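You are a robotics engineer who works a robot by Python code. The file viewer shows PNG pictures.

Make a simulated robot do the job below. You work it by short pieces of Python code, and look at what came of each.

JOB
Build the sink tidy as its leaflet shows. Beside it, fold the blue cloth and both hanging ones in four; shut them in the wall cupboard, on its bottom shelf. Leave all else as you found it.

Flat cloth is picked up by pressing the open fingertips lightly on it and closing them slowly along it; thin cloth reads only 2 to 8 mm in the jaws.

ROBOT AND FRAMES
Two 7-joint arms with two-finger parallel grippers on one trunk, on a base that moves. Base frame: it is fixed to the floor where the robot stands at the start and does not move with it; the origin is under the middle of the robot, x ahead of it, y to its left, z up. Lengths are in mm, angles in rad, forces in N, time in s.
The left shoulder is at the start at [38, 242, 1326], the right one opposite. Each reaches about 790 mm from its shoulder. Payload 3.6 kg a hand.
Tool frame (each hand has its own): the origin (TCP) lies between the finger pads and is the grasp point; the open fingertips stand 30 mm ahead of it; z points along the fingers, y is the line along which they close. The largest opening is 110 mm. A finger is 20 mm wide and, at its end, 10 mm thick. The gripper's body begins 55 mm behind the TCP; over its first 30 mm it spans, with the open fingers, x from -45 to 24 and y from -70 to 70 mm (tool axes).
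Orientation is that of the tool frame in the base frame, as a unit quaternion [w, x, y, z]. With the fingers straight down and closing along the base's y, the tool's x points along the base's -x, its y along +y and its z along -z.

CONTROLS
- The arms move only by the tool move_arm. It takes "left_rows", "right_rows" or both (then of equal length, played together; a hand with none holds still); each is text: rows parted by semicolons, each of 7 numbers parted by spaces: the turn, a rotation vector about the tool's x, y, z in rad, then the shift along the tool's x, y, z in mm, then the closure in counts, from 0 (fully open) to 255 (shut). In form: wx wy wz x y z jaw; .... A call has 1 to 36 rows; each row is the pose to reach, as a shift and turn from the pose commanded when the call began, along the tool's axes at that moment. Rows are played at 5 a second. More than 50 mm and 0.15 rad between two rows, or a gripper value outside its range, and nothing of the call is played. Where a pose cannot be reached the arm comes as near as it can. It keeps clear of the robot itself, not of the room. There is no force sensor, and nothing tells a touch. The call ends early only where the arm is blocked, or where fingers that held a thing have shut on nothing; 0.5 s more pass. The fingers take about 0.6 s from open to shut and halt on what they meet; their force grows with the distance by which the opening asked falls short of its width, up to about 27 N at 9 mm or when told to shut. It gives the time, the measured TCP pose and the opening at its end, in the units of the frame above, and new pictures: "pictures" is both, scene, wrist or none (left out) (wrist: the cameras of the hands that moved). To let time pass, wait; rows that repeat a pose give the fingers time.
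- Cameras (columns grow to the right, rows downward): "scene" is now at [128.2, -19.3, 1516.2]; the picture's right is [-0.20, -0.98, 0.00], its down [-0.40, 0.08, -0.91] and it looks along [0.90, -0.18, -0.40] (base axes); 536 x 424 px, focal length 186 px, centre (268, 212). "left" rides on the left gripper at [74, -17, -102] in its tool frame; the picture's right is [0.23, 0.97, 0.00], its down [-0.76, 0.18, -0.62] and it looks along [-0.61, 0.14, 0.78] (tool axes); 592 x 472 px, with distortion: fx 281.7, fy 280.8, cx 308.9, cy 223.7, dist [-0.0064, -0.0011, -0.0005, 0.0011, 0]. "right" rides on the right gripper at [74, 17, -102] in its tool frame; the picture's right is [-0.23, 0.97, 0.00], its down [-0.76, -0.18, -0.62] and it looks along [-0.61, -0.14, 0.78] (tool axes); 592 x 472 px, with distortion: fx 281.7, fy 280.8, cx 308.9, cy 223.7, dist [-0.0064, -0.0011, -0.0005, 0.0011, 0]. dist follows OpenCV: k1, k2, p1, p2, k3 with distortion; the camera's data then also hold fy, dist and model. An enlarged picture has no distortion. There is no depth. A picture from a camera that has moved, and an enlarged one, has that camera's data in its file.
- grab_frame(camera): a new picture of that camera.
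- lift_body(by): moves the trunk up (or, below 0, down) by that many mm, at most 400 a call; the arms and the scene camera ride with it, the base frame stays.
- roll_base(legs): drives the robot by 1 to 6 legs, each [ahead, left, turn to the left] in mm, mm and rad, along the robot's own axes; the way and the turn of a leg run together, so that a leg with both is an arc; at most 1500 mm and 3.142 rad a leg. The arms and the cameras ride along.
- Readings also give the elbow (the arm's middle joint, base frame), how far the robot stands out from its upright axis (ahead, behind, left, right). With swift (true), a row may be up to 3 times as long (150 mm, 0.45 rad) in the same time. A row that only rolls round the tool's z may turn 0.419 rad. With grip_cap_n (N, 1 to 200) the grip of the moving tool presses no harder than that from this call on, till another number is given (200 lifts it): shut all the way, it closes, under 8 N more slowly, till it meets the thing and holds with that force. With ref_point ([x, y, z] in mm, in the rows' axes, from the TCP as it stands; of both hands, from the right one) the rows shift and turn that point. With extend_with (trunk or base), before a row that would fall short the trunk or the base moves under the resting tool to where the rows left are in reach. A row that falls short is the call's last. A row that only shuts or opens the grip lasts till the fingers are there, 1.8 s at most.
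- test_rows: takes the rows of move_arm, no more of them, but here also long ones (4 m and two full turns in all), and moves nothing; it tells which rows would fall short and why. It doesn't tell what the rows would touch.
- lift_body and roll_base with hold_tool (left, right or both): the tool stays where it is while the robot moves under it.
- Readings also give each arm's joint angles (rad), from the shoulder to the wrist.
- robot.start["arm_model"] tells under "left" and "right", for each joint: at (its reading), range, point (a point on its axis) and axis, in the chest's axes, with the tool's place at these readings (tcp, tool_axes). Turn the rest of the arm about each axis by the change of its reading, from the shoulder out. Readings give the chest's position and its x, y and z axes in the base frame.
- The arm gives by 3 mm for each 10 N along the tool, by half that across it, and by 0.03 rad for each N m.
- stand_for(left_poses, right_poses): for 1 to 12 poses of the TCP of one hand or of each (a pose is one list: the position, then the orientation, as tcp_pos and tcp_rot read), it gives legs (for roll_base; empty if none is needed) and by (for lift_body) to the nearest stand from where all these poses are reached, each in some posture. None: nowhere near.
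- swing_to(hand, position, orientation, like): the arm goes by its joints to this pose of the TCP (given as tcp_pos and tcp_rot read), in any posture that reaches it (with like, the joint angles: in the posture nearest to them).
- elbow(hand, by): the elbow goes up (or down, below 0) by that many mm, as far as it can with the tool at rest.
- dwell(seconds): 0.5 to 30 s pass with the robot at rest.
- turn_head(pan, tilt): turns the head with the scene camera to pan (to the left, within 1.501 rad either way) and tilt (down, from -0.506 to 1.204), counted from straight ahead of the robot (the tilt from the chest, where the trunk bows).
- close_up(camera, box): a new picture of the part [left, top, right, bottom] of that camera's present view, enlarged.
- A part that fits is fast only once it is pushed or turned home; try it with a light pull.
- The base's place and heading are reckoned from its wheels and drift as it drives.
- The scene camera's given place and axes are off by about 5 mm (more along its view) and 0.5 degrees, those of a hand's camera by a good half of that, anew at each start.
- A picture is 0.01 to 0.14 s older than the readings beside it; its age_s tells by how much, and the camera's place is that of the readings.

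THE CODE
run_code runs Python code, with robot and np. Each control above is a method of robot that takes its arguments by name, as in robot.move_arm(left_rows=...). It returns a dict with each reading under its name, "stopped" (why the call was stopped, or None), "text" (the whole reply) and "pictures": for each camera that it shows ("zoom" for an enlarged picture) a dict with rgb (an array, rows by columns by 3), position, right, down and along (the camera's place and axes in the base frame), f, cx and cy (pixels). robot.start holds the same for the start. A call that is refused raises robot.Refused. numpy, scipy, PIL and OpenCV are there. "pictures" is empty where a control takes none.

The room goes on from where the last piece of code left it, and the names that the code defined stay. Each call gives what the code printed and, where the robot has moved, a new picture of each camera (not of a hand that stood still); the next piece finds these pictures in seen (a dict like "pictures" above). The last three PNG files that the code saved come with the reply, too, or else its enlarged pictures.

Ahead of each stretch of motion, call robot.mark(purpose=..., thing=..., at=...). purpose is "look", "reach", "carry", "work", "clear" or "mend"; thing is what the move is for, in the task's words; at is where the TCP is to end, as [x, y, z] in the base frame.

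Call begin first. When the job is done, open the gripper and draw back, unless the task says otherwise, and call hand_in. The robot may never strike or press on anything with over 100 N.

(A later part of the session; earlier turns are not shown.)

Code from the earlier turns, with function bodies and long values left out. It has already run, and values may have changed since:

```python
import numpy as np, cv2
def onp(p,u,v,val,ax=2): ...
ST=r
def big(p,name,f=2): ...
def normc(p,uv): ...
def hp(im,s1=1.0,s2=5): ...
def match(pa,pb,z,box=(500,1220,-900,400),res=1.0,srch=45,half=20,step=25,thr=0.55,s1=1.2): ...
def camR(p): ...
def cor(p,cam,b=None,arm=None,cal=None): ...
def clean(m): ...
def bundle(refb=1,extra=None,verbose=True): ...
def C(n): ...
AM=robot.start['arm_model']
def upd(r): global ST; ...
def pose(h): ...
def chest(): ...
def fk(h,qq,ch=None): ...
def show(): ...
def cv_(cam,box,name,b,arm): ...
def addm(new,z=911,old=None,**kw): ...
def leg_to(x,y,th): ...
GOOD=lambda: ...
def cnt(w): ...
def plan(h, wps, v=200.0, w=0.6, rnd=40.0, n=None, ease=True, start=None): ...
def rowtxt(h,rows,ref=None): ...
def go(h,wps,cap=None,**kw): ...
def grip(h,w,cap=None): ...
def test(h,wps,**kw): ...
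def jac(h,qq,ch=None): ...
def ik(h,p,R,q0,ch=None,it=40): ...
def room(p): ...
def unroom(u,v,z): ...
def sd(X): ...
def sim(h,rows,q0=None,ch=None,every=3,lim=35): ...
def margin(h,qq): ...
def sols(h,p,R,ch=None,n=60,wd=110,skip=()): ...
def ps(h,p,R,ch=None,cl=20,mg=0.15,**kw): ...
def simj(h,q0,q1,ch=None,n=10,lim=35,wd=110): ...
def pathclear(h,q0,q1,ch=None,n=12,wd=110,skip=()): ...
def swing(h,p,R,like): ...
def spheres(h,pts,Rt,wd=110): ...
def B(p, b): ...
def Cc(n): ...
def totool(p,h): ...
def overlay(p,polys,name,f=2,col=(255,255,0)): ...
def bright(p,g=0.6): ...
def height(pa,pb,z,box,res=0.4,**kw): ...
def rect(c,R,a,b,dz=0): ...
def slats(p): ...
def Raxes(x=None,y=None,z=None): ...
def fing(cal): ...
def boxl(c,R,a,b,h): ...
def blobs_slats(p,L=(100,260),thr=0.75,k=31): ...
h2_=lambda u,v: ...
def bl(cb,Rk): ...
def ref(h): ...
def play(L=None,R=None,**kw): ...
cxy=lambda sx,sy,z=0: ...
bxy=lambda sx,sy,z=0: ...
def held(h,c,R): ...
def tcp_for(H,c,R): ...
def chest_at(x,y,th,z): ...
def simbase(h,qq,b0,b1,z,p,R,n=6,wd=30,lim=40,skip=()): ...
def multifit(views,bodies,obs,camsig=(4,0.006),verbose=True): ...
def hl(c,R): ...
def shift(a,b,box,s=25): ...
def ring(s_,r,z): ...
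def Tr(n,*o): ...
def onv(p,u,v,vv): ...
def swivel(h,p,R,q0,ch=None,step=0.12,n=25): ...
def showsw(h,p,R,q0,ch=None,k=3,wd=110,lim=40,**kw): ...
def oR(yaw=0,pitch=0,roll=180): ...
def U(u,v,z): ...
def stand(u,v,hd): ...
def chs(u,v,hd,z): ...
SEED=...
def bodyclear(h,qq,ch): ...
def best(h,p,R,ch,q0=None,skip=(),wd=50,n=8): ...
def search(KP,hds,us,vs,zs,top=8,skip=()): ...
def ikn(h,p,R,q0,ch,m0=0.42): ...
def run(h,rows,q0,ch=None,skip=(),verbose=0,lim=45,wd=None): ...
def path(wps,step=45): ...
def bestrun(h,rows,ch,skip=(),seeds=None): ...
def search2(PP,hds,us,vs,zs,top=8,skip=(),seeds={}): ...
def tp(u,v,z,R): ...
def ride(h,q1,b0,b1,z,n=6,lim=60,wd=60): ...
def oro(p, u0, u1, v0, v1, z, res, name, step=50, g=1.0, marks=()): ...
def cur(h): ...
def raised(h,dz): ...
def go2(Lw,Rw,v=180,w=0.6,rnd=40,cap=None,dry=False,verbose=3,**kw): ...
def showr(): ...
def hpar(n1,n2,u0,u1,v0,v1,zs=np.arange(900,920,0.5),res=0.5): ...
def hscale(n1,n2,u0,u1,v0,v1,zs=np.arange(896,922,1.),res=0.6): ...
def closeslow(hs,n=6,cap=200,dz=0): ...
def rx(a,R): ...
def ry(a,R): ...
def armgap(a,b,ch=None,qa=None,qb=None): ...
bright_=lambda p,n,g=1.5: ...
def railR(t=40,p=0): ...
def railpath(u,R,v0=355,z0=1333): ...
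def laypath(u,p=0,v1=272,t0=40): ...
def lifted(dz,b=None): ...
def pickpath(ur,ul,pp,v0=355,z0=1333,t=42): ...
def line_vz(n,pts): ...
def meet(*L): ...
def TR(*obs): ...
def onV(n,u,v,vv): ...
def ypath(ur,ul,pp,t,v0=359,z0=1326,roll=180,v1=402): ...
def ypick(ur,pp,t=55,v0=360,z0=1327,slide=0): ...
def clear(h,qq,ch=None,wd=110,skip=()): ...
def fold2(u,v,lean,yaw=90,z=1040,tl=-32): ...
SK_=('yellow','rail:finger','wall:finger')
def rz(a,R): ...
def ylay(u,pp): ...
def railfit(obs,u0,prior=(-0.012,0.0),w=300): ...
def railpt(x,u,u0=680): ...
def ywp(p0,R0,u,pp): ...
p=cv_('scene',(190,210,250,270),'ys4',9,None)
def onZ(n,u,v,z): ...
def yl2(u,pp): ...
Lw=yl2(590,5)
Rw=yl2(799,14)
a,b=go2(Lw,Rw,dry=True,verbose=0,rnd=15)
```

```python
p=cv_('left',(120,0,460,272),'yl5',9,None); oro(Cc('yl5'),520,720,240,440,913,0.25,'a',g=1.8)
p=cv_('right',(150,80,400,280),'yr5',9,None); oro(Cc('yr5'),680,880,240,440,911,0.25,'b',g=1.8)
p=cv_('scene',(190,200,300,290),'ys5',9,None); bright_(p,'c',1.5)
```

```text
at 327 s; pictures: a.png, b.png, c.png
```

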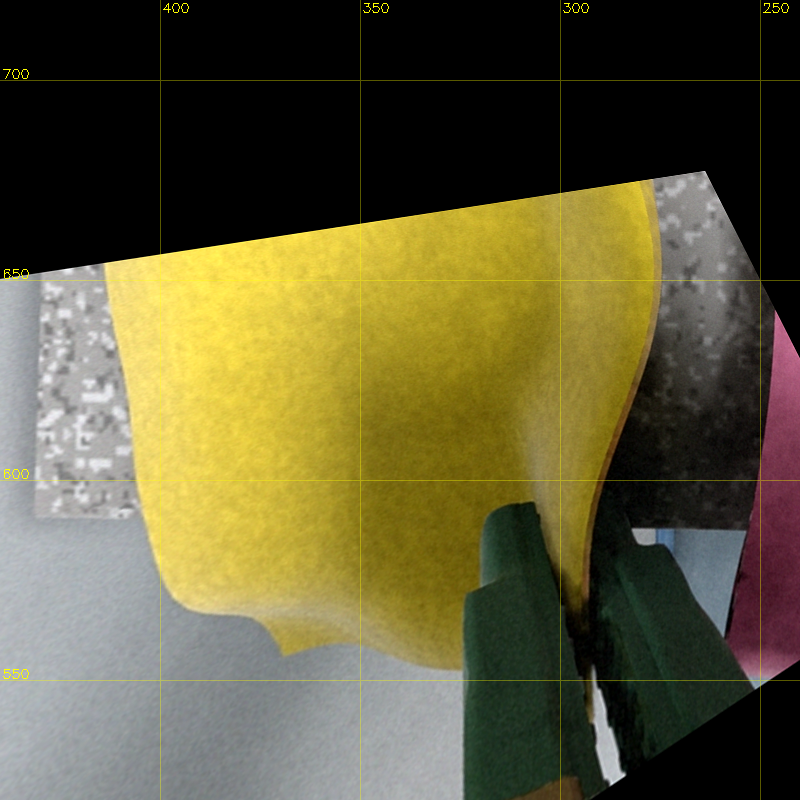

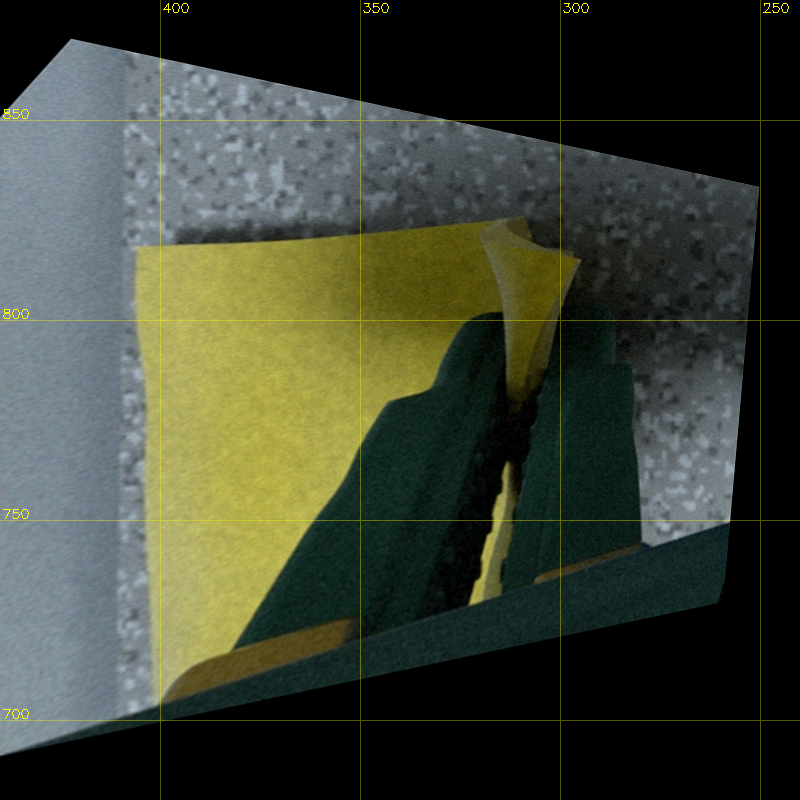

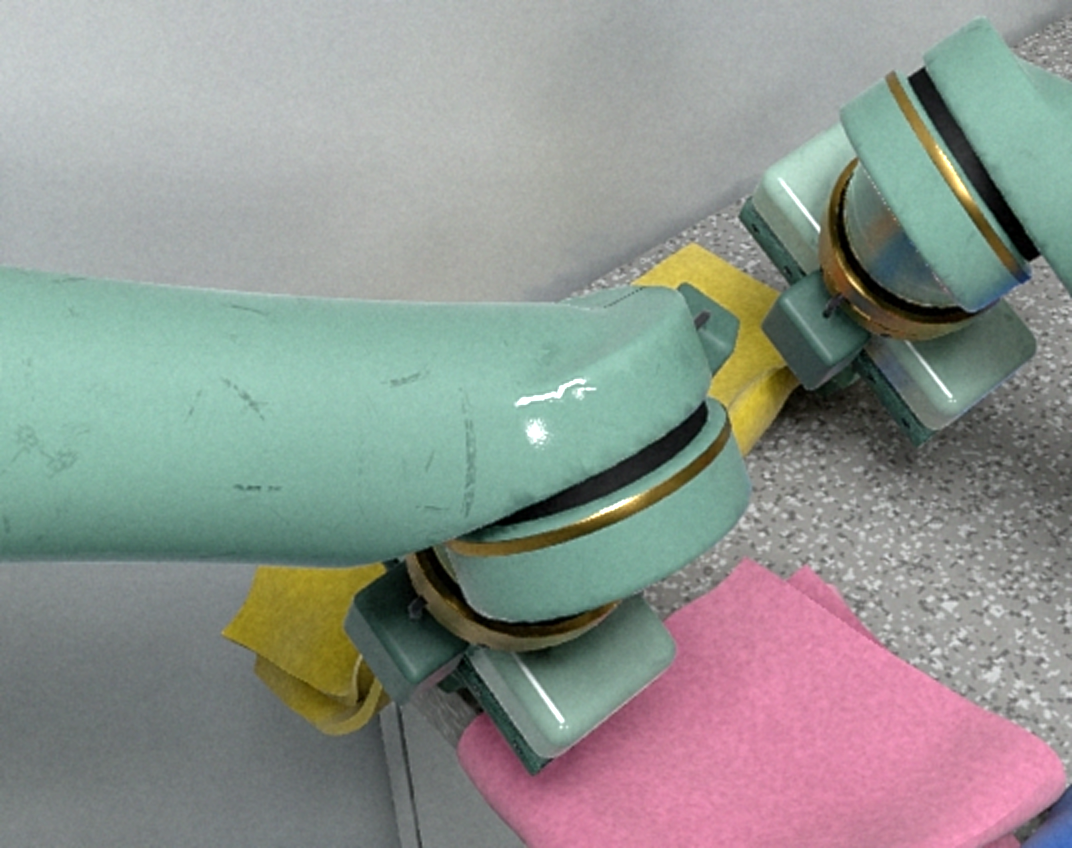

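```python
print(SK_, SEED)
def fold3(u,v,lean,z=1060,tl=-35):
    R=rx(lean,oR(90,0));return [tp(u,v,960,R),tp(u,v,914,R),tp(u+25,v,z,R),tp(u-30,v,1000,ry(-10,R)),tp(u-102,v,930,ry(tl,R))]
print(oR(90,0).apply([1,0,0]))
for lean in (0,8,16):
    rows=path(fold3(680,342,lean))
    for st in ((230,-217,0),(260,-200,0),(230,-150,0),(260,-180,15)):
        for z in (1200,1260,1330):
            b,Q=bestrun('left',rows,chs(*st,z),skip=('counter',))
            print(lean,st,z,b,None if Q is None else np.round(Q[0],2).tolist())
```

```text
('yellow', 'rail:finger', 'wall:finger') {'left': [[2.1, 0.5, -1.55, 1.8, -1.9, 2.0, 0.5], [1.4, 0.6, -0.9, 1.7, -1.2, 1.2, 0]], 'right': [[2.3, 0.5, -1.55, 1.7, -1.6, 1.9, -0.5], [1.4, 0.6, -0.9, 1.7, -1.2, 1.2, 0]]}
[0.1 1.  0. ]
0 (230, -217, 0) 1200 (-27, 'wall:cam', 0) [0.99, 1.31, -0.69, 1.43, -2.49, 2.1, 0.88]
0 (230, -217, 0) 1260 (-27, 'wall:cam', 0) [1.41, 1.3, -1.48, 1.32, -2.1, 1.67, 1.08]
0 (230, -217, 0) 1330 (-47, 'rail:upper', 9) [1.58, 1.13, -2.07, 1.12, -1.69, 1.28, 1.15]
0 (260, -200, 0) 1200 (-27, 'wall:cam', 0) [0.66, 1.38, -0.39, 1.61, -2.45, 2.09, 0.97]
0 (260, -200, 0) 1260 (-27, 'wall:cam', 0) [1.4, 1.4, -1.5, 1.51, -2.1, 1.64, 1.19]
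0 (260, -200, 0) 1330 (-61, 'rail:upper', 8) [1.63, 1.24, -2.1, 1.34, -1.78, 1.26, 1.28]
0 (230, -150, 0) 1200 (-44, 'wall:upper', 8) [0.95, 1.28, -0.67, 1.65, -2.51, 2.15, 1.08]
0 (230, -150, 0) 1260 (-44, 'wall:upper', 9) [0.82, 1.19, -0.68, 1.54, -2.52, 1.99, 1.12]
0 (230, -150, 0) 1330 (-63, 'rail:upper', 10) [1.18, 1.17, -1.44, 1.36, -2.12, 1.51, 1.33]
0 (260, -180, 15) 1200 (-27, 'wall:cam', 0) [1.45, 0.98, -1.21, 1.43, -2.44, 2.07, 1.03]
0 (260, -180, 15) 1260 (-27, 'wall:cam', 0) [1.29, 0.9, -1.2, 1.3, -2.43, 1.91, 1.05]
0 (260, -180, 15) 1330 (-27, 'wall:cam', 0) [1.12, 0.77, -1.15, 1.07, -2.45, 1.75, 1.02]
8 (230, -217, 0) 1200 (-6, 'wall:cam', 0) [1.87, 1.38, -1.81, 1.54, -2.25, 1.81, 1.16]
8 (230, -217, 0) 1260 (-6, 'wall:cam', 0) [1.66, 1.3, -1.81, 1.43, -2.15, 1.59, 1.26]
8 (230, -217, 0) 1330 (-47, 'rail:upper', 9) [1.61, 1.13, -2.1, 1.23, -1.89, 1.27, 1.35]
8 (260, -200, 0) 1200 (-6, 'wall:cam', 0) [1.89, 1.47, -1.81, 1.71, -2.29, 1.85, 1.23]
8 (260, -200, 0) 1260 (-13, 'rail:upper', 10) [1.43, 1.4, -1.54, 1.61, -2.27, 1.67, 1.31]
8 (260, -200, 0) 1330 (-59, 'rail:upper', 9) [1.44, 1.26, -1.84, 1.44, -2.11, 1.37, 1.43]
8 (230, -150, 0) 1200 (-43, 'wall:upper', 8) [2.08, 1.33, -2.06, 1.72, -2.19, 1.77, 1.41]
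8 (230, -150, 0) 1260 (-45, 'wall:upper', 9) [1.03, 1.23, -1.0, 1.62, -2.53, 1.92, 1.28]
8 (230, -150, 0) 1330 (-99, 'reach:', 11) [0.88, 1.1, -1.0, 1.44, -2.54, 1.75, 1.32]
8 (260, -180, 15) 1200 (-26, 'wall:upper', 9) [1.49, 0.97, -1.29, 1.52, -2.55, 2.08, 1.11]
8 (260, -180, 15) 1260 (-19, 'wall:upper', 10) [1.32, 0.9, -1.27, 1.4, -2.54, 1.92, 1.16]
8 (260, -180, 15) 1330 (-16, 'rail:upper', 6) [1.15, 0.78, -1.25, 1.18, -2.54, 1.73, 1.16]
16 (230, -217, 0) 1200 (15, 'wall:cam', 0) [1.48, 1.37, -1.36, 1.62, -2.54, 1.97, 1.18]
16 (230, -217, 0) 1260 (-1, 'rail:upper', 10) [1.29, 1.29, -1.36, 1.51, -2.49, 1.78, 1.28]
16 (230, -217, 0) 1330 (-99, 'reach:', 11) [0.91, 1.12, -1.06, 1.32, -2.61, 1.7, 1.26]
16 (260, -200, 0) 1200 (5, 'wall:upper', 8) [1.21, 1.44, -1.09, 1.79, -2.58, 2.02, 1.22]
16 (260, -200, 0) 1260 (-12, 'rail:upper', 10) [1.28, 1.37, -1.39, 1.69, -2.49, 1.78, 1.38]
16 (260, -200, 0) 1330 (-99, 'reach:', 11) [0.87, 1.22, -1.09, 1.51, -2.59, 1.68, 1.38]
16 (230, -150, 0) 1200 (-99, 'reach:', 11) [1.47, 1.31, -1.35, 1.79, -2.59, 2.08, 1.32]
16 (230, -150, 0) 1260 (-48, 'rail:upper', 11) [1.51, 1.24, -1.63, 1.68, -2.46, 1.79, 1.5]
16 (230, -150, 0) 1330 (-99, 'reach:', 10) [1.09, 1.11, -1.34, 1.5, -2.57, 1.71, 1.49]
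16 (260, -180, 15) 1200 (-25, 'wall:upper', 9) [1.81, 0.96, -1.78, 1.6, -2.38, 1.86, 1.37]
16 (260, -180, 15) 1260 (-99, 'reach:', 11) [1.5, 0.9, -1.59, 1.47, -2.5, 1.81, 1.35]
16 (260, -180, 15) 1330 (-99, 'reach:', 11) [1.31, 0.79, -1.57, 1.26, -2.49, 1.63, 1.38]
at 327 s; pictures: none, as the robot has not moved
```

```python
def fold3(u,v,lean,z=1060,tl=-35,yaw=-90):
    R=rx(lean,oR(yaw,0));return [tp(u,v,960,R),tp(u,v,914,R),tp(u+25,v,z,R),tp(u-30,v,1000,ry(-10,R)),tp(u-102,v,930,ry(tl,R))]
print(np.round(AM['left']['range'],2).tolist())
sd2=[[1.48,1.37,-1.36,1.62,-2.3,1.9,-1.9]]
for lean in (0,6):
    rows=path(fold3(680,342,lean))
    for st in ((230,-217,0),(200,-240,0),(260,-260,0),(230,-260,10),(260,-260,20),(274,-180,51)):
        for z in (1200,1260):
            b,Q=bestrun('left',rows,chs(*st,z),skip=('counter',),seeds=sd2)
            print(lean,st,z,b,None if Q is None else np.round(Q[0],2).tolist())
```

```text
[[-1.15, 2.97], [-0.4, 2.57], [-2.57, 2.57], [0.03, 2.51], [-2.86, 2.86], [-2.86, 2.86], [-3.0, 3.0]]
0 (230, -217, 0) 1200 (-9, 'rail:fore', 6) [0.92, 1.29, -0.59, 1.43, -2.55, 2.15, -2.3]
0 (230, -217, 0) 1260 (-9, 'rail:fore', 6) [1.57, 1.3, -1.69, 1.32, -2.02, 1.61, -2.03]
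0 (200, -240, 0) 1200 (-9, 'rail:fore', 6) [1.22, 1.21, -0.89, 1.19, -2.52, 2.1, -2.38]
0 (200, -240, 0) 1260 (-9, 'rail:fore', 6) [1.39, 1.17, -1.4, 1.06, -2.15, 1.72, -2.22]
0 (260, -260, 0) 1200 (-9, 'rail:fore', 6) [0.67, 1.33, -0.32, 1.39, -2.57, 2.16, -2.43]
0 (260, -260, 0) 1260 (-9, 'rail:fore', 6) [0.62, 1.22, -0.36, 1.28, -2.59, 2.02, -2.4]
0 (230, -260, 10) 1200 (-9, 'rail:fore', 6) [1.48, 1.01, -1.2, 1.07, -2.44, 2.03, -2.4]
0 (230, -260, 10) 1260 (-9, 'rail:fore', 6) [1.24, 0.88, -0.96, 0.9, -2.59, 1.96, -2.46]
0 (260, -260, 20) 1200 (-9, 'rail:fore', 6) [1.53, 0.78, -1.23, 0.99, -2.48, 2.04, -2.43]
0 (260, -260, 20) 1260 (-9, 'rail:fore', 6) [1.4, 0.67, -1.22, 0.78, -2.44, 1.87, -2.44]
0 (274, -180, 51) 1200 (-999, '', 0) None
0 (274, -180, 51) 1260 (-999, '', 0) None
6 (230, -217, 0) 1200 (1, 'rail:fore', 6) [1.11, 1.34, -0.88, 1.51, -2.5, 2.05, -2.15]
6 (230, -217, 0) 1260 (0, 'rail:upper', 6) [1.58, 1.3, -1.71, 1.4, -2.15, 1.62, -1.93]
6 (200, -240, 0) 1200 (1, 'rail:fore', 6) [1.2, 1.23, -0.9, 1.29, -2.6, 2.09, -2.3]
6 (200, -240, 0) 1260 (1, 'rail:fore', 6) [1.38, 1.19, -1.41, 1.16, -2.25, 1.71, -2.11]
6 (260, -260, 0) 1200 (1, 'rail:fore', 6) [0.81, 1.42, -0.58, 1.48, -2.47, 2.01, -2.25]
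6 (260, -260, 0) 1260 (1, 'rail:fore', 6) [0.87, 1.35, -0.83, 1.37, -2.38, 1.79, -2.15]
6 (230, -260, 10) 1200 (1, 'rail:fore', 6) [1.46, 1.03, -1.2, 1.18, -2.52, 2.02, -2.31]
6 (230, -260, 10) 1260 (1, 'rail:fore', 6) [1.34, 0.94, -1.23, 1.02, -2.45, 1.82, -2.26]
6 (260, -260, 20) 1200 (1, 'rail:fore', 6) [1.52, 0.81, -1.25, 1.1, -2.56, 2.03, -2.34]
6 (260, -260, 20) 1260 (1, 'rail:fore', 6) [1.39, 0.71, -1.26, 0.92, -2.5, 1.84, -2.32]
6 (274, -180, 51) 1200 (-999, '', 0) None
6 (274, -180, 51) 1260 (-999, '', 0) None
at 327 s; pictures: none, as the robot has not moved
```

```python
HG=np.array([862.,216.]);HD0=np.array([813.,-237.]);DW=500
def drot(th): a=-np.radians(th);return np.array([[np.cos(a),-np.sin(a)],[np.sin(a),np.cos(a)]])
def hpos(th): return HG+drot(th)@(HD0-HG)
print(hpos(45),hpos(88))
def doordist(P,th):
    L=(room(P)[:,:2]-HG)@drot(th)   # door coords
    c=np.array([858+9-HG[0],-DW/2]);hx=np.array([9,DW/2]);d=np.c_[np.maximum(np.abs(L-c)-hx,0),np.maximum(1415-P[:,2],0)]
    return np.linalg.norm(d,axis=1)
def hR(h,yaw,pitch=0,camup=True):
    # fingers horizontal along room yaw, pitch>0 = up; closing horizontal
    return oR(yaw,90+pitch,180 if camup else 0)
print(hR('left',0).as_matrix().round(2))
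def doorpath(yaws,pitch=0,z=1475,camup=True,thm=88,n=12):
    ths=np.linspace(0,thm,n);rows=[]
    for th in ths:
        R=hR('left',np.interp(th,np.linspace(0,thm,len(yaws)),yaws),pitch,camup);rows.append((U(*hpos(th),z)-12*R.apply([0,0,1]),R,225))
    return ths,rows
def rundoor(h,ths,rows,q0,ch,verbose=0):
    qq=np.array(q0,float);b=(999,'');Q=[]
    for i,(th,(p,R,j)) in enumerate(zip(ths,rows)):
        qq,e=ikn(h,p,R,qq,ch);Q.append(qq);c=clear(h,qq,ch,110*(1-j/255),('dhandle','cupboard:finger'))
        pts,Rt,_=jac(h,qq,ch);S,N=spheres(h,pts,Rt,110*(1-j/255));d=np.where(np.array(N)=='finger',99,doordist(S[:,:3],th)-S[:,3]);c['door']=(round(d.min()),N[d.argmin()])
        c['head']=(round(doordist((ch[0]+ch[1]@[30,0,200])[None],th)[0]-125),'')
        c['self']=(round(bodyclear(h,qq,ch)),'');c['lim']=(round((margin(h,qq)-0.05)*200),'');c['reach']=(-99 if e>0.01 else round((qq[3]-0.4)*200),'')
        k=min(c,key=lambda k:c[k][0])
        if c[k][0]<b[0]: b=(c[k][0],k+':'+c[k][1],i)
        if verbose: print(round(th),room(p).round(),'el',room(pts[3]).round(),np.round(qq,2).tolist(),{k:v for k,v in c.items() if v[0]<50})
        if not verbose and b[0]<-30: break
    return b,Q
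def bestdoor(h,ths,rows,ch):
    out=(-999,'',0),None
    ss=[x[0] for x in sols(h,rows[0][0],rows[0][1],ch)] 
    for q0 in ss[::max(1,len(ss)//8)]:
        if margin(h,q0)<0.15: continue
        b,Q=rundoor(h,ths,rows,q0,ch)
        if b[0]>out[0][0]: out=b,Q
    return out
import time;t0=time.time()
for st in ((230,-217,0,1200),(170,-240,0,1260)):
    for yaws in ((-25,-50,-10),(-30,-60,-35),(-10,-40,-30),(-45,-45,-30)):
        ths,rows=doorpath(yaws);b,Q=bestdoor('left',ths,rows,chs(*st));print(st,yaws,b,None if Q is None else np.round(Q[0],2).tolist())
print(time.time()-t0)
```

```text
[507.  -69.7] [407.6 249.2]
[[ 0.  -0.1  1. ]
 [ 0.  -1.  -0.1]
 [ 1.   0.  -0. ]]
(230, -217, 0, 1200) (-25, -50, -10) (-16, 'rail:upper', 6) [2.37, 0.36, -1.49, 1.59, -2.6, 1.09, 0.93]
(230, -217, 0, 1200) (-30, -60, -35) (-55, 'rail:fore', 11) [2.71, 0.34, -1.98, 1.59, -2.34, 0.62, 1.35]
(230, -217, 0, 1200) (-10, -40, -30) (-46, 'rail:fore', 11) [2.6, 0.22, -1.77, 1.53, -2.61, 1.27, 1.14]
(230, -217, 0, 1200) (-45, -45, -30) (-47, 'rail:fore', 11) [2.31, 0.47, -1.48, 1.53, -2.06, 0.61, 0.64]
(170, -240, 0, 1260) (-25, -50, -10) (1, 'rail:fore', 11) [1.71, 0.22, -0.87, 1.48, 0.84, -1.22, -2.1]
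(170, -240, 0, 1260) (-30, -60, -35) (-16, 'rail:upper', 6) [2.35, 0.39, -1.85, 1.47, -2.55, 0.58, 1.28]
(170, -240, 0, 1260) (-10, -40, -30) (-18, 'rail:upper', 6) [2.15, 0.26, -1.52, 1.45, 0.92, -1.28, -1.46]
(170, -240, 0, 1260) (-45, -45, -30) (4, 'rail:upper', 6) [1.74, 0.34, -0.91, 1.37, -2.24, 0.83, 0.07]
6.070283889770508
at 327 s; pictures: none, as the robot has not moved
```

```python
t0=time.time();res=[]
for st in [(u0,v0,hd,z) for u0 in (110,170,230) for v0 in (-250,-310) for hd in (0,15) for z in (1230,1330)]:
    for yaws in ((-25,-45,-10),(-35,-50,-25),(-10,-35,0)):
        ths,rows=doorpath(yaws,thm=86,n=10);b,Q=bestdoor('left',ths,rows,chs(*st))
        res.append((b[0],st,yaws,b,None if Q is None else np.round(Q[0],2).tolist()))
res.sort(key=lambda r:-r[0])
for r_ in res[:20]: print(r_[1:])
print(time.time()-t0)
```

```text
((110, -310, 15, 1330), (-35, -50, -25), (47, 'door:body', 9), [1.66, -0.1, -0.85, 0.7, -1.87, 0.59, -0.52])
((170, -310, 15, 1230), (-35, -50, -25), (47, 'door:body', 9), [2.1, 0.18, -1.38, 1.12, -1.82, 0.5, 0.23])
((110, -310, 0, 1230), (-35, -50, -25), (40, 'rail:fore', 9), [2.07, 0.44, -1.35, 1.15, -1.93, 0.58, 0.19])
((230, -310, 15, 1230), (-35, -50, -25), (40, 'rail:fore', 9), [2.31, 0.34, -1.64, 1.45, -2.06, 0.4, 0.82])
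((170, -310, 15, 1330), (-35, -50, -25), (36, 'lim:', 5), [1.65, 0.16, -1.09, 1.22, -2.2, 0.56, 0.15])
((110, -310, 0, 1330), (-35, -50, -25), (35, 'lim:', 5), [1.94, 0.49, -1.63, 1.24, -2.12, 0.27, 0.64])
((110, -250, 15, 1330), (-35, -50, -25), (34, 'reach:', 0), [1.9, -0.17, -1.58, 0.57, -0.92, 0.26, -0.56])
((110, -310, 0, 1230), (-25, -45, -10), (31, 'door:body', 9), [2.21, 0.43, -1.59, 1.23, 1.16, -0.62, -2.1])
((110, -310, 15, 1230), (-25, -45, -10), (31, 'door:body', 9), [2.17, -0.05, -1.55, 0.72, -1.74, 0.43, 0.25])
((110, -310, 15, 1330), (-25, -45, -10), (31, 'door:body', 9), [1.57, -0.14, -0.72, 0.85, -2.56, 0.66, -0.06])
((170, -310, 0, 1230), (-25, -45, -10), (31, 'door:body', 9), [1.67, 0.27, -0.62, 1.54, 0.98, -1.34, -2.29])
((170, -310, 15, 1230), (-25, -45, -10), (31, 'door:body', 9), [2.15, 0.16, -1.43, 1.2, -2.31, 0.64, 0.69])
((230, -310, 15, 1230), (-25, -45, -10), (31, 'door:body', 9), [1.71, 0.03, -0.69, 1.51, 0.98, -1.28, -2.26])
((110, -310, 15, 1230), (-35, -50, -25), (29, 'reach:', 0), [2.12, -0.08, -1.42, 0.55, -1.13, 0.52, -0.53])
((170, -310, 0, 1230), (-35, -50, -25), (26, 'rail:fore', 9), [2.24, 0.6, -1.57, 1.48, -2.11, 0.55, 0.63])
((110, -250, 0, 1230), (-25, -45, -10), (23, 'rail:upper', 5), [1.94, 0.21, -1.07, 1.14, 0.97, -0.92, -2.23])
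((110, -310, 0, 1230), (-10, -35, 0), (23, 'door:body', 9), [1.93, 0.27, -1.07, 1.25, 0.82, -1.2, -1.96])
((110, -310, 15, 1230), (-10, -35, 0), (23, 'door:body', 9), [2.09, -0.13, -1.3, 0.77, 0.94, -0.79, -2.08])
((170, -310, 0, 1230), (-10, -35, 0), (23, 'door:body', 9), [2.48, 0.42, -1.86, 1.54, 1.05, -1.03, -1.42])
((170, -310, 15, 1230), (-10, -35, 0), (23, 'door:body', 9), [2.49, 0.04, -1.95, 1.21, -2.42, 0.69, 1.33])
43.76768255233765
at 327 s; pictures: none, as the robot has not moved
```

```python
def pkR(pitch=0,yaw=0): return rz(yaw,ry(-90+pitch,oR(-90,0)))   # pitch>0: fingers down
print(pkR().as_matrix().round(2))
def fold4(u,v,lean=4):
    R=rx(lean,oR(-90,0));R2=rx(8,oR(-90,0));return [tp(u,v,960,R),tp(u,v,914,R),tp(u+45,v,1048,ry(-28,R2)),tp(u-20,v,1003,ry(-30,R)),tp(u-102,v,930,ry(-38,R))]
def pickp(v): return [tp(520,v,915,pkR(8)),tp(580,v,912,pkR(8)),tp(590,v,1060,pkR(8))]
def shelfp(v): return [tp(800,v,1560,pkR(0)),tp(1035,v,1555,pkR(5)),tp(935,v,1452,pkR(30))]
t0=time.time();res=[]
for st in [(u0,v0,hd) for u0 in (240,270,300) for v0 in (-280,-320,-360) for hd in (0,10,20)]:
    o={}
    o['fold']=max((bestrun('left',path(fold4(680,342)),chs(*st,z),skip=('counter',),seeds=sd2)[0][0],z) for z in (1170,1230))
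    if o['fold'][0]<5: print(st,o);continue
    o['door']=max((bestdoor('left',*doorpath(y,thm=86,n=10),chs(*st,z))[0][0],z,y) for z in (1200,1260) for y in ((-35,-50,-25),(-30,-45,-15)))
    for v in (25,342): o['pick%d'%v]=max((bestrun('left',path(pickp(v)),chs(*st,z),skip=('counter:finger',),seeds=sd2)[0][0],z) for z in (1230,1320))
    for v in (-100,60): o['shelf%d'%v]=max((bestrun('left',path(shelfp(v)),chs(*st,z),skip=('cupboard','dhandle'),seeds=sd2+[[1.8,0.2,-1.2,1.2,-1.5,0.5,-1]])[0][0],z) for z in (1400,1480))
    print(st,o)
print(time.time()-t0)
```

```text
[[-0.1 -0.   1. ]
 [-1.   0.  -0.1]
 [ 0.  -1.  -0. ]]
(240, -280, 0) {'fold': (38, 1230), 'door': (20, 1200, (-30, -45, -15)), 'pick25': (-1, 1320), 'pick342': (28, 1230), 'shelf-100': (-999, 1480), 'shelf60': (-999, 1480)}
(240, -280, 10) {'fold': (38, 1230), 'door': (36, 1200, (-30, -45, -15)), 'pick25': (12, 1320), 'pick342': (28, 1320), 'shelf-100': (-999, 1480), 'shelf60': (-999, 1480)}
(240, -280, 20) {'fold': (38, 1230), 'door': (33, 1200, (-30, -45, -15)), 'pick25': (30, 1320), 'pick342': (28, 1320), 'shelf-100': (-999, 1480), 'shelf60': (-999, 1480)}
(240, -320, 0) {'fold': (38, 1230), 'door': (36, 1200, (-30, -45, -15)), 'pick25': (8, 1320), 'pick342': (28, 1320), 'shelf-100': (-999, 1480), 'shelf60': (-999, 1480)}
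(240, -320, 10) {'fold': (38, 1230), 'door': (36, 1200, (-30, -45, -15)), 'pick25': (20, 1320), 'pick342': (28, 1320), 'shelf-100': (-999, 1480), 'shelf60': (-999, 1480)}
(240, -320, 20) {'fold': (31, 1170), 'door': (46, 1200, (-35, -50, -25)), 'pick25': (-99, 1230), 'pick342': (28, 1320), 'shelf-100': (-999, 1480), 'shelf60': (-999, 1480)}
(240, -360, 0) {'fold': (38, 1230), 'door': (36, 1200, (-30, -45, -15)), 'pick25': (22, 1320), 'pick342': (-1, 1320), 'shelf-100': (-999, 1480), 'shelf60': (21, 1400)}
(240, -360, 10) {'fold': (37, 1170), 'door': (44, 1200, (-35, -50, -25)), 'pick25': (33, 1320), 'pick342': (28, 1230), 'shelf-100': (-999, 1480), 'shelf60': (-99, 1400)}
(240, -360, 20) {'fold': (-999, 1230)}
(270, -280, 0) {'fold': (38, 1230), 'door': (26, 1200, (-30, -45, -15)), 'pick25': (-99, 1320), 'pick342': (28, 1230), 'shelf-100': (-999, 1480), 'shelf60': (-999, 1480)}
(270, -280, 10) {'fold': (38, 1230), 'door': (35, 1200, (-35, -50, -25)), 'pick25': (2, 1320), 'pick342': (28, 1230), 'shelf-100': (-999, 1480), 'shelf60': (-999, 1480)}
(270, -280, 20) {'fold': (38, 1230), 'door': (27, 1200, (-35, -50, -25)), 'pick25': (17, 1320), 'pick342': (28, 1320), 'shelf-100': (-999, 1480), 'shelf60': (-999, 1480)}
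(270, -320, 0) {'fold': (38, 1230), 'door': (33, 1200, (-30, -45, -15)), 'pick25': (2, 1320), 'pick342': (28, 1320), 'shelf-100': (-999, 1480), 'shelf60': (-999, 1480)}
(270, -320, 10) {'fold': (38, 1230), 'door': (31, 1200, (-35, -50, -25)), 'pick25': (11, 1320), 'pick342': (28, 1320), 'shelf-100': (-999, 1480), 'shelf60': (-999, 1480)}
(270, -320, 20) {'fold': (38, 1170), 'door': (37, 1200, (-35, -50, -25)), 'pick25': (26, 1320), 'pick342': (28, 1320), 'shelf-100': (-999, 1480), 'shelf60': (-999, 1480)}
(270, -360, 0) {'fold': (38, 1230), 'door': (36, 1200, (-30, -45, -15)), 'pick25': (15, 1320), 'pick342': (17, 1320), 'shelf-100': (-999, 1480), 'shelf60': (54, 1400)}
(270, -360, 10) {'fold': (38, 1230), 'door': (36, 1200, (-30, -45, -15)), 'pick25': (24, 1320), 'pick342': (4, 1320), 'shelf-100': (-999, 1480), 'shelf60': (-99, 1400)}
(270, -360, 20) {'fold': (4, 1170)}
(300, -280, 0) {'fold': (38, 1230), 'door': (-1, 1200, (-35, -50, -25)), 'pick25': (-99, 1320), 'pick342': (28, 1230), 'shelf-100': (-999, 1480), 'shelf60': (-999, 1480)}
(300, -280, 10) {'fold': (38, 1230), 'door': (10, 1200, (-35, -50, -25)), 'pick25': (-99, 1320), 'pick342': (28, 1230), 'shelf-100': (-999, 1480), 'shelf60': (-999, 1480)}
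(300, -280, 20) {'fold': (38, 1230), 'door': (8, 1260, (-35, -50, -25)), 'pick25': (6, 1320), 'pick342': (28, 1320), 'shelf-100': (-999, 1480), 'shelf60': (-999, 1480)}
(300, -320, 0) {'fold': (38, 1230), 'door': (31, 1200, (-35, -50, -25)), 'pick25': (-2, 1320), 'pick342': (28, 1320), 'shelf-100': (-999, 1480), 'shelf60': (31, 1400)}
(300, -320, 10) {'fold': (38, 1230), 'door': (36, 1200, (-35, -50, -25)), 'pick25': (3, 1320), 'pick342': (28, 1320), 'shelf-100': (-999, 1480), 'shelf60': (-999, 1480)}
(300, -320, 20) {'fold': (38, 1230), 'door': (28, 1200, (-30, -45, -15)), 'pick25': (15, 1320), 'pick342': (28, 1320), 'shelf-100': (-999, 1480), 'shelf60': (-999, 1480)}
(300, -360, 0) {'fold': (38, 1230), 'door': (34, 1200, (-30, -45, -15)), 'pick25': (12, 1320), 'pick342': (24, 1320), 'shelf-100': (-999, 1480), 'shelf60': (57, 1400)}
(300, -360, 10) {'fold': (38, 1230), 'door': (36, 1200, (-30, -45, -15)), 'pick25': (16, 1320), 'pick342': (23, 1320), 'shelf-100': (-999, 1480), 'shelf60': (50, 1400)}
(300, -360, 20) {'fold': (38, 1170), 'door': (43, 1200, (-35, -50, -25)), 'pick25': (29, 1320), 'pick342': (28, 1230), 'shelf-100': (-999, 1480), 'shelf60': (-99, 1400)}
87.24816584587097
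at 327 s; pictures: none, as the robot has not moved
```

```python
S4=(292,-345,5)
for z in (1230,1260):
    print(z,bestrun('left',path(fold4(680,342)),chs(*S4,z),skip=('counter',),seeds=sd2)[0],[bestdoor('left',*doorpath(y,thm=86,n=10),chs(*S4,z))[0] for y in ((-35,-50,-25),(-30,-45,-15))])
pl,Rl=ref('left');pr,Rr_=ref('right');zl_=Rl.apply([0,0,1]);zr_=Rr_.apply([0,0,1])
HLv=tp(600,275,1035,rz(-45,railR(18,5)))
Lw=[(pl+[0,0,7],Rl,26,20),(pl+[0,0,7]-55*zl_,Rl,34,90),HLv+(62,110)]
Rw=[(pr+[0,0,7],Rr_,26,20),(pr+[0,0,7]-55*zr_,Rr_,34,90),(U(770,150,1110),Rr_,40,200),(U(715,10,1150),Rr_,40,200)]
a=plan('left',Lw,start=(pl,Rl,255),rnd=15);b=plan('right',Rw,start=(pr,Rr_,255),rnd=25);print(len(a),len(b))
n=max(len(a),len(b));a+=[a[-1]]*(n-len(a));b+=[b[-1]]*(n-len(b))
print(run('left',a,ST['left_joint angles'],verbose=4)[0]);print(run('right',b,ST['right_joint angles'],verbose=4)[0])
Qa,Qb=armgap(a,b)
b1=stand(*S4);b0=ST['robot x, y, heading']
ride('right',Qb[-1],b0,b1,1260,n=8)
q1=Qa[-1]
for t in np.linspace(0,1,7):
    ch=chest_at(*(np.array(b0)*(1-t)+np.array(b1)*t),1260);q1,e=ikn('left',*HLv,q1,ch);print('%.2f'%t,np.round(q1,2).tolist(),round(e,4),room(jac('left',q1,ch)[0][3]).round(),{k:v for k,v in clear('left',q1,ch,62).items() if v[0]<60})
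print(leg_to(*b1))
```

```text
1230 (38, 'rail:fore', 5) [(24, 'lim:', 3), (18, 'lim:', 3)]
1260 (38, 'rail:fore', 5) [(8, 'lim:', 3), (1, 'lim:', 3)]
14 15
l 0 [587. 282. 949.] el [ 318.  245. 1241.] [1.65, 0.06, -2.06, 1.31, -2.43, 1.48, 0.11] {}
l 4 [584. 263. 987.] el [ 316.  248. 1270.] [1.74, 0.07, -2.04, 1.43, -2.41, 1.56, 0.12] {}
l 8 [ 586.  261. 1029.] el [ 285.  268. 1295.] [1.81, 0.19, -1.96, 1.53, -2.27, 1.43, -0.21] {'rail': (24, 'upper')}
l 12 [ 591.  270. 1061.] el [ 260.  282. 1304.] [1.84, 0.28, -1.88, 1.48, -2.01, 1.31, -0.79] {'rail': (9, 'upper')}
l 13 [ 592.  270. 1063.] el [ 259.  282. 1304.] [1.84, 0.28, -1.87, 1.47, -1.99, 1.31, -0.83] {'rail': (8, 'upper')}
l 14 [ 592.  270. 1063.] el [ 259.  282. 1304.] [1.84, 0.28, -1.87, 1.47, -1.99, 1.31, -0.83] {'rail': (8, 'upper')}
(8, 'rail:upper', 13)
r 0 [792. 282. 948.] el [ 708.  -92. 1162.] [1.33, 0.22, -1.43, 0.86, -2.44, 1.05, 1.44] {'counter': (44, 'body')}
r 4 [783. 264. 986.] el [ 736. -115. 1186.] [1.41, 0.34, -1.51, 1.11, -2.44, 1.15, 1.55] {}
r 8 [ 772.  175. 1084.] el [ 789. -199. 1245.] [1.6, 0.67, -1.54, 1.67, -2.44, 1.39, 1.65] {}
r 12 [ 728.   44. 1140.] el [ 804. -310. 1276.] [1.74, 1.03, -1.51, 2.24, -2.42, 1.6, 1.74] {}
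r 14 [ 715.   10. 1150.] el [ 801. -338. 1279.] [1.77, 1.12, -1.49, 2.36, -2.4, 1.64, 1.75] {'lim': (20, '')}
(20, 'lim:', 14)
[30, 30, 29, 27, 24, 24, 36, 40, 45, 56, 68, 89, 116, 138, 146] (24, 'cam', 'wrist')
r 0.00 [ 721.   19. 1143.] el [ 809. -327. 1276.] {}
r 0.12 [ 741.  -48. 1143.] el [ 793. -401. 1276.] {}
r 0.25 [ 756. -116. 1143.] el [ 773. -473. 1276.] {}
r 0.38 [ 767. -185. 1143.] el [ 747. -542. 1276.] {'roll': (52, 'finger')}
r 0.50 [ 772. -255. 1143.] el [ 717. -608. 1276.] {}
r 0.62 [ 773. -325. 1143.] el [ 682. -670. 1276.] {}
r 0.75 [ 768. -394. 1143.] el [ 644. -729. 1276.] {}
r 0.88 [ 759. -463. 1143.] el [ 601. -783. 1276.] {}
r 1.00 [ 745. -530. 1143.] el [ 556. -833. 1276.] {}
0.00 [1.86, 0.3, -1.87, 1.53, -2.01, 1.32, -0.79] 0.0 [ 261.  294. 1306.] {'rail': (-4, 'upper')}
0.17 [1.89, 0.53, -1.92, 1.65, -2.03, 1.31, -0.77] 0.0 [ 262.  298. 1309.] {'rail': (-8, 'upper')}
0.33 [1.93, 0.77, -1.97, 1.75, -2.05, 1.31, -0.78] 0.0 [ 262.  295. 1308.] {'rail': (-6, 'upper')}
0.50 [1.99, 1.03, -2.02, 1.83, -2.09, 1.33, -0.83] 0.0 [ 259.  286. 1302.] {'rail': (5, 'upper')}
0.67 [2.07, 1.3, -2.08, 1.88, -2.13, 1.39, -0.93] 0.0 [ 254.  269. 1287.] {'rail': (26, 'upper')}
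0.83 [2.16, 1.58, -2.1, 1.91, -2.22, 1.51, -1.1] 0.0 [ 249.  242. 1255.] {}
1.00 [2.2, 1.86, -2.01, 1.89, -2.34, 1.66, -1.33] 0.0 [ 253.  202. 1216.] {}
[-63.61660644282143, -158.79001063009238, -0.8054906585039887]
at 327 s; pictures: none, as the robot has not moved
```

```python
big(robot.start['pictures']['scene'],'a',2)
for HLv in (tp(655,265,1000,rz(-30,railR(25,5))),tp(665,285,1000,rz(-35,railR(28,5)))):
    Lw=[(pl+[0,0,7],Rl,26,20),(pl+[0,0,7]-55*zl_,Rl,34,90),HLv+(62,70)]
    Rw=[(pr+[0,0,7],Rr_,26,20),(pr+[0,0,7]-55*zr_,Rr_,34,90),(U(790,150,1110),Rr_,40,220),(U(715,30,1160),Rr_,40,220)]
    a=plan('left',Lw,start=(pl,Rl,255),rnd=15);b=plan('right',Rw,start=(pr,Rr_,255),rnd=25);print(len(a),len(b))
    n=max(len(a),len(b));a+=[a[-1]]*(n-len(a));b+=[b[-1]]*(n-len(b))
    print(run('left',a,ST['left_joint angles'])[0]);print(run('right',b,ST['right_joint angles'])[0])
    Qa,Qb=armgap(a,b);q1=Qa[-1]
    for t in np.linspace(0,1,7):
        ch=chest_at(*(np.array(b0)*(1-t)+np.array(b1)*t),1260);q1,e=ikn('left',*HLv,q1,ch);print('%.2f'%t,np.round(q1,2).tolist(),round(e,4),room(jac('left',q1,ch)[0][3]).round(),{k:v for k,v in clear('left',q1,ch,62).items() if v[0]<80})
```

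```text
12 14
(48, 'rail:upper', 6)
(33, 'lim:', 13)
[30, 30, 29, 27, 24, 24, 33, 29, 39, 48, 58, 68, 86, 93] (24, 'cam', 'wrist')
0.00 [1.78, 0.07, -1.92, 1.35, -2.22, 1.33, -0.41] 0.0 [ 322.  258. 1280.] {'rail': (39, 'upper')}
0.17 [1.8, 0.31, -1.95, 1.49, -2.25, 1.33, -0.36] 0.0 [ 326.  268. 1287.] {'rail': (28, 'upper')}
0.33 [1.84, 0.55, -2.0, 1.62, -2.28, 1.32, -0.33] 0.0 [ 329.  272. 1292.] {'rail': (22, 'upper')}
0.50 [1.88, 0.8, -2.05, 1.73, -2.31, 1.31, -0.34] 0.0 [ 330.  270. 1294.] {'rail': (23, 'upper')}
0.67 [1.95, 1.06, -2.12, 1.82, -2.34, 1.31, -0.38] 0.0 [ 326.  261. 1290.] {'rail': (33, 'upper')}
0.83 [2.01, 1.35, -2.15, 1.87, -2.4, 1.35, -0.49] 0.0004 [ 317.  243. 1273.] {'rail': (55, 'upper')}
1.00 [2.0, 1.65, -2.07, 1.89, -2.46, 1.42, -0.67] 0.0004 [ 307.  213. 1245.] {}
13 14
(47, 'rail:upper', 7)
(33, 'lim:', 13)
[30, 30, 29, 27, 25, 25, 36, 33, 46, 58, 67, 79, 98, 105] (25, 'cam', 'wrist')
0.00 [1.76, 0.09, -1.93, 1.31, -2.23, 1.25, -0.49] 0.0 [ 317.  262. 1276.] {'rail': (38, 'upper')}
0.17 [1.79, 0.33, -1.96, 1.46, -2.26, 1.24, -0.44] 0.0 [ 322.  271. 1284.] {'rail': (26, 'upper')}
0.33 [1.83, 0.57, -2.01, 1.58, -2.29, 1.23, -0.41] 0.0 [ 324.  275. 1289.] {'rail': (20, 'upper')}
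0.50 [1.87, 0.82, -2.06, 1.69, -2.32, 1.22, -0.41] 0.0 [ 325.  272. 1291.] {'rail': (22, 'upper')}
0.67 [1.93, 1.08, -2.12, 1.77, -2.35, 1.22, -0.46] 0.0 [ 321.  262. 1287.] {'rail': (33, 'upper')}
0.83 [1.99, 1.36, -2.14, 1.82, -2.4, 1.25, -0.58] 0.0003 [ 313.  244. 1270.] {'rail': (56, 'upper')}
1.00 [2.06, 1.66, -2.14, 1.84, -2.44, 1.31, -0.76] 0.0001 [ 305.  213. 1243.] {}
at 327 s; pictures: a.png
```

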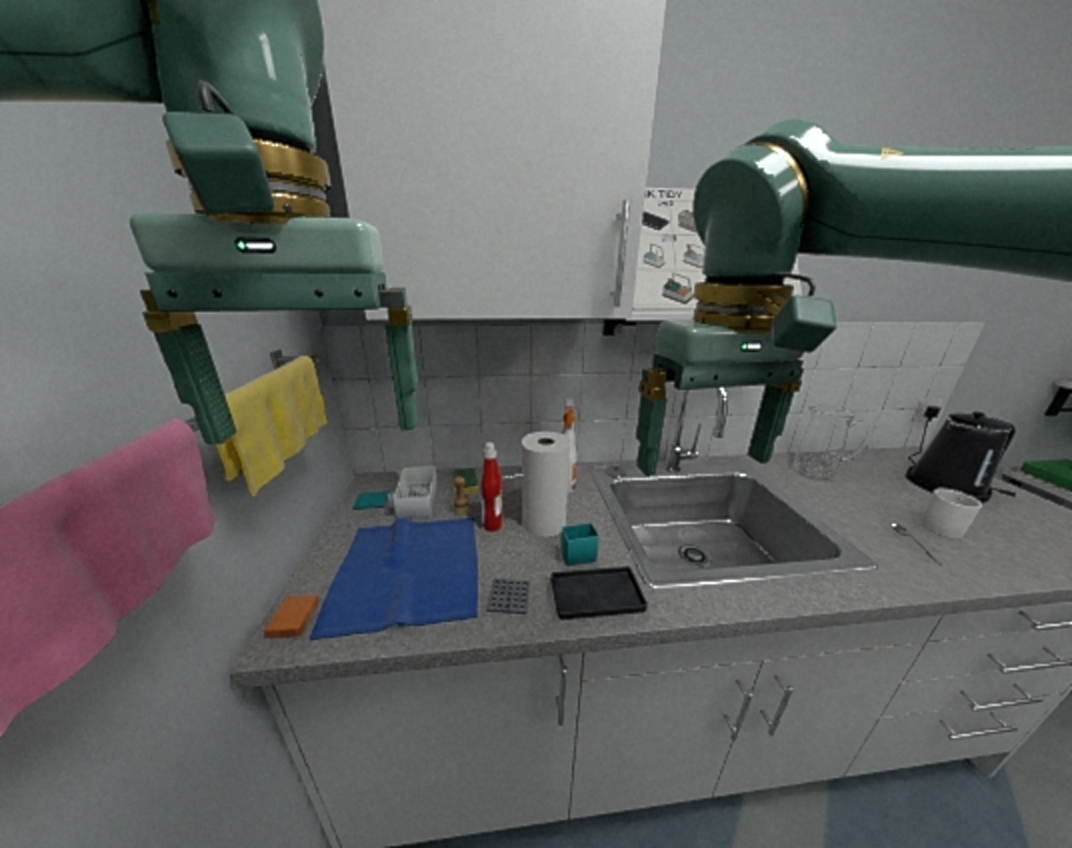

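```python
HLv=tp(660,270,1000,rz(-32,railR(25,5)))
Lw=[(pl+[0,0,7],Rl,26,20),(pl+[0,0,7]-55*zl_,Rl,34,90),HLv+(62,60)]
Rw=[(pr+[0,0,7],Rr_,26,20),(pr+[0,0,7]-55*zr_,Rr_,34,90),(U(790,150,1130),Rr_,40,220),(U(715,40,1210),Rr_,40,220)]
a=plan('left',Lw,start=(pl,Rl,255),rnd=15);b=plan('right',Rw,start=(pr,Rr_,255),rnd=25);print(len(a),len(b))
n=max(len(a),len(b));a+=[a[-1]]*(n-len(a));b+=[b[-1]]*(n-len(b))
print(run('left',a,ST['left_joint angles'])[0]);print(run('right',b,ST['right_joint angles'])[0])
Qa,Qb=armgap(a,b)
t=robot.test_rows(left_rows=rowtxt('left',a,ref('left')),right_rows=rowtxt('right',b,ref('right')))['text'];print(t)
if 'short' not in t:
    robot.mark(purpose='clear',thing='yellow cloth',at=[float(x) for x in HLv[0]])
    r=play(L=a,R=b);showr()
```

```text
13 15
(48, 'rail:upper', 6)
(44, 'counter:body', 0)
[30, 30, 29, 26, 23, 21, 29, 28, 35, 55, 61, 59, 76, 95, 102] (21, 'cam', 'wrist')
every row is in reach
left [ 651.9  260.3 1027. ] d [ 0.8 -0.5 -0.1] w 60.7 el [ 318.  245. 1270.] [1.72, 0.06, -1.88, 1.25, -2.22, 1.32, -0.52]
right [ 713.7   39.9 1210.8] d [-1.3 -0.   0.8] w 40.0 el [ 802. -299. 1304.] [1.86, 0.98, -1.39, 2.22, -2.32, 1.79, 1.64]
at 330 s; pictures: scene, right, left
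```

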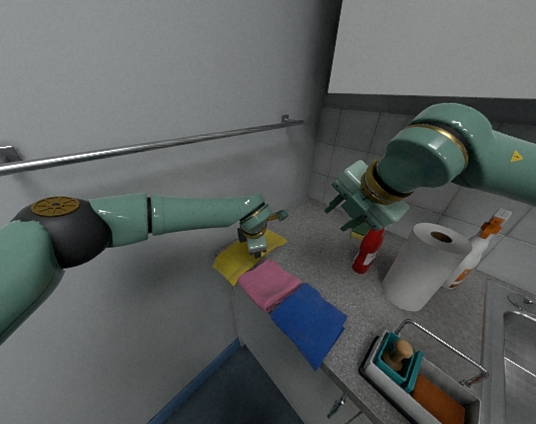

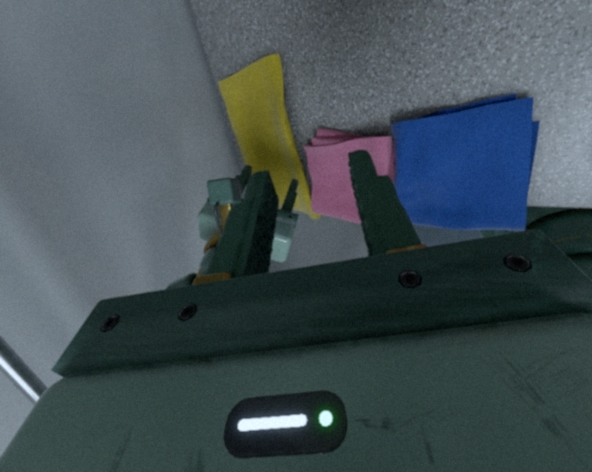

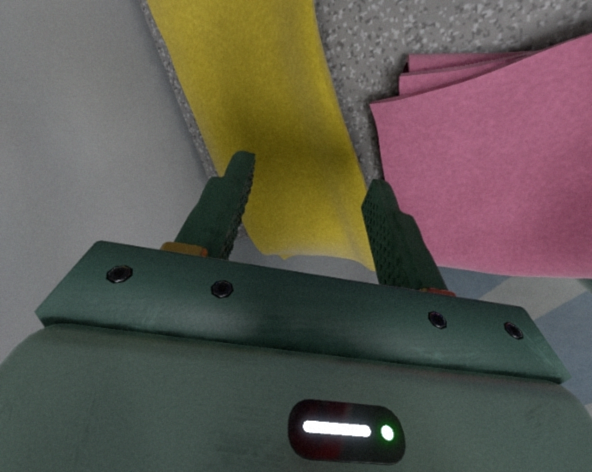

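```python
p=cv_('left',(100,0,440,280),'yl6',9,None); oro(Cc('yl6'),520,860,220,450,914,0.4,'a',g=1.5)
p=cv_('right',(200,40,400,230),'yr6',9,None); oro(Cc('yr6'),520,860,220,450,912,0.4,'b',g=1.5)
p=cv_('scene',(200,210,300,295),'ys6',9,None); bright_(p,'c',1.4)
```

```text
at 330 s; pictures: a.png, b.png, c.png
```

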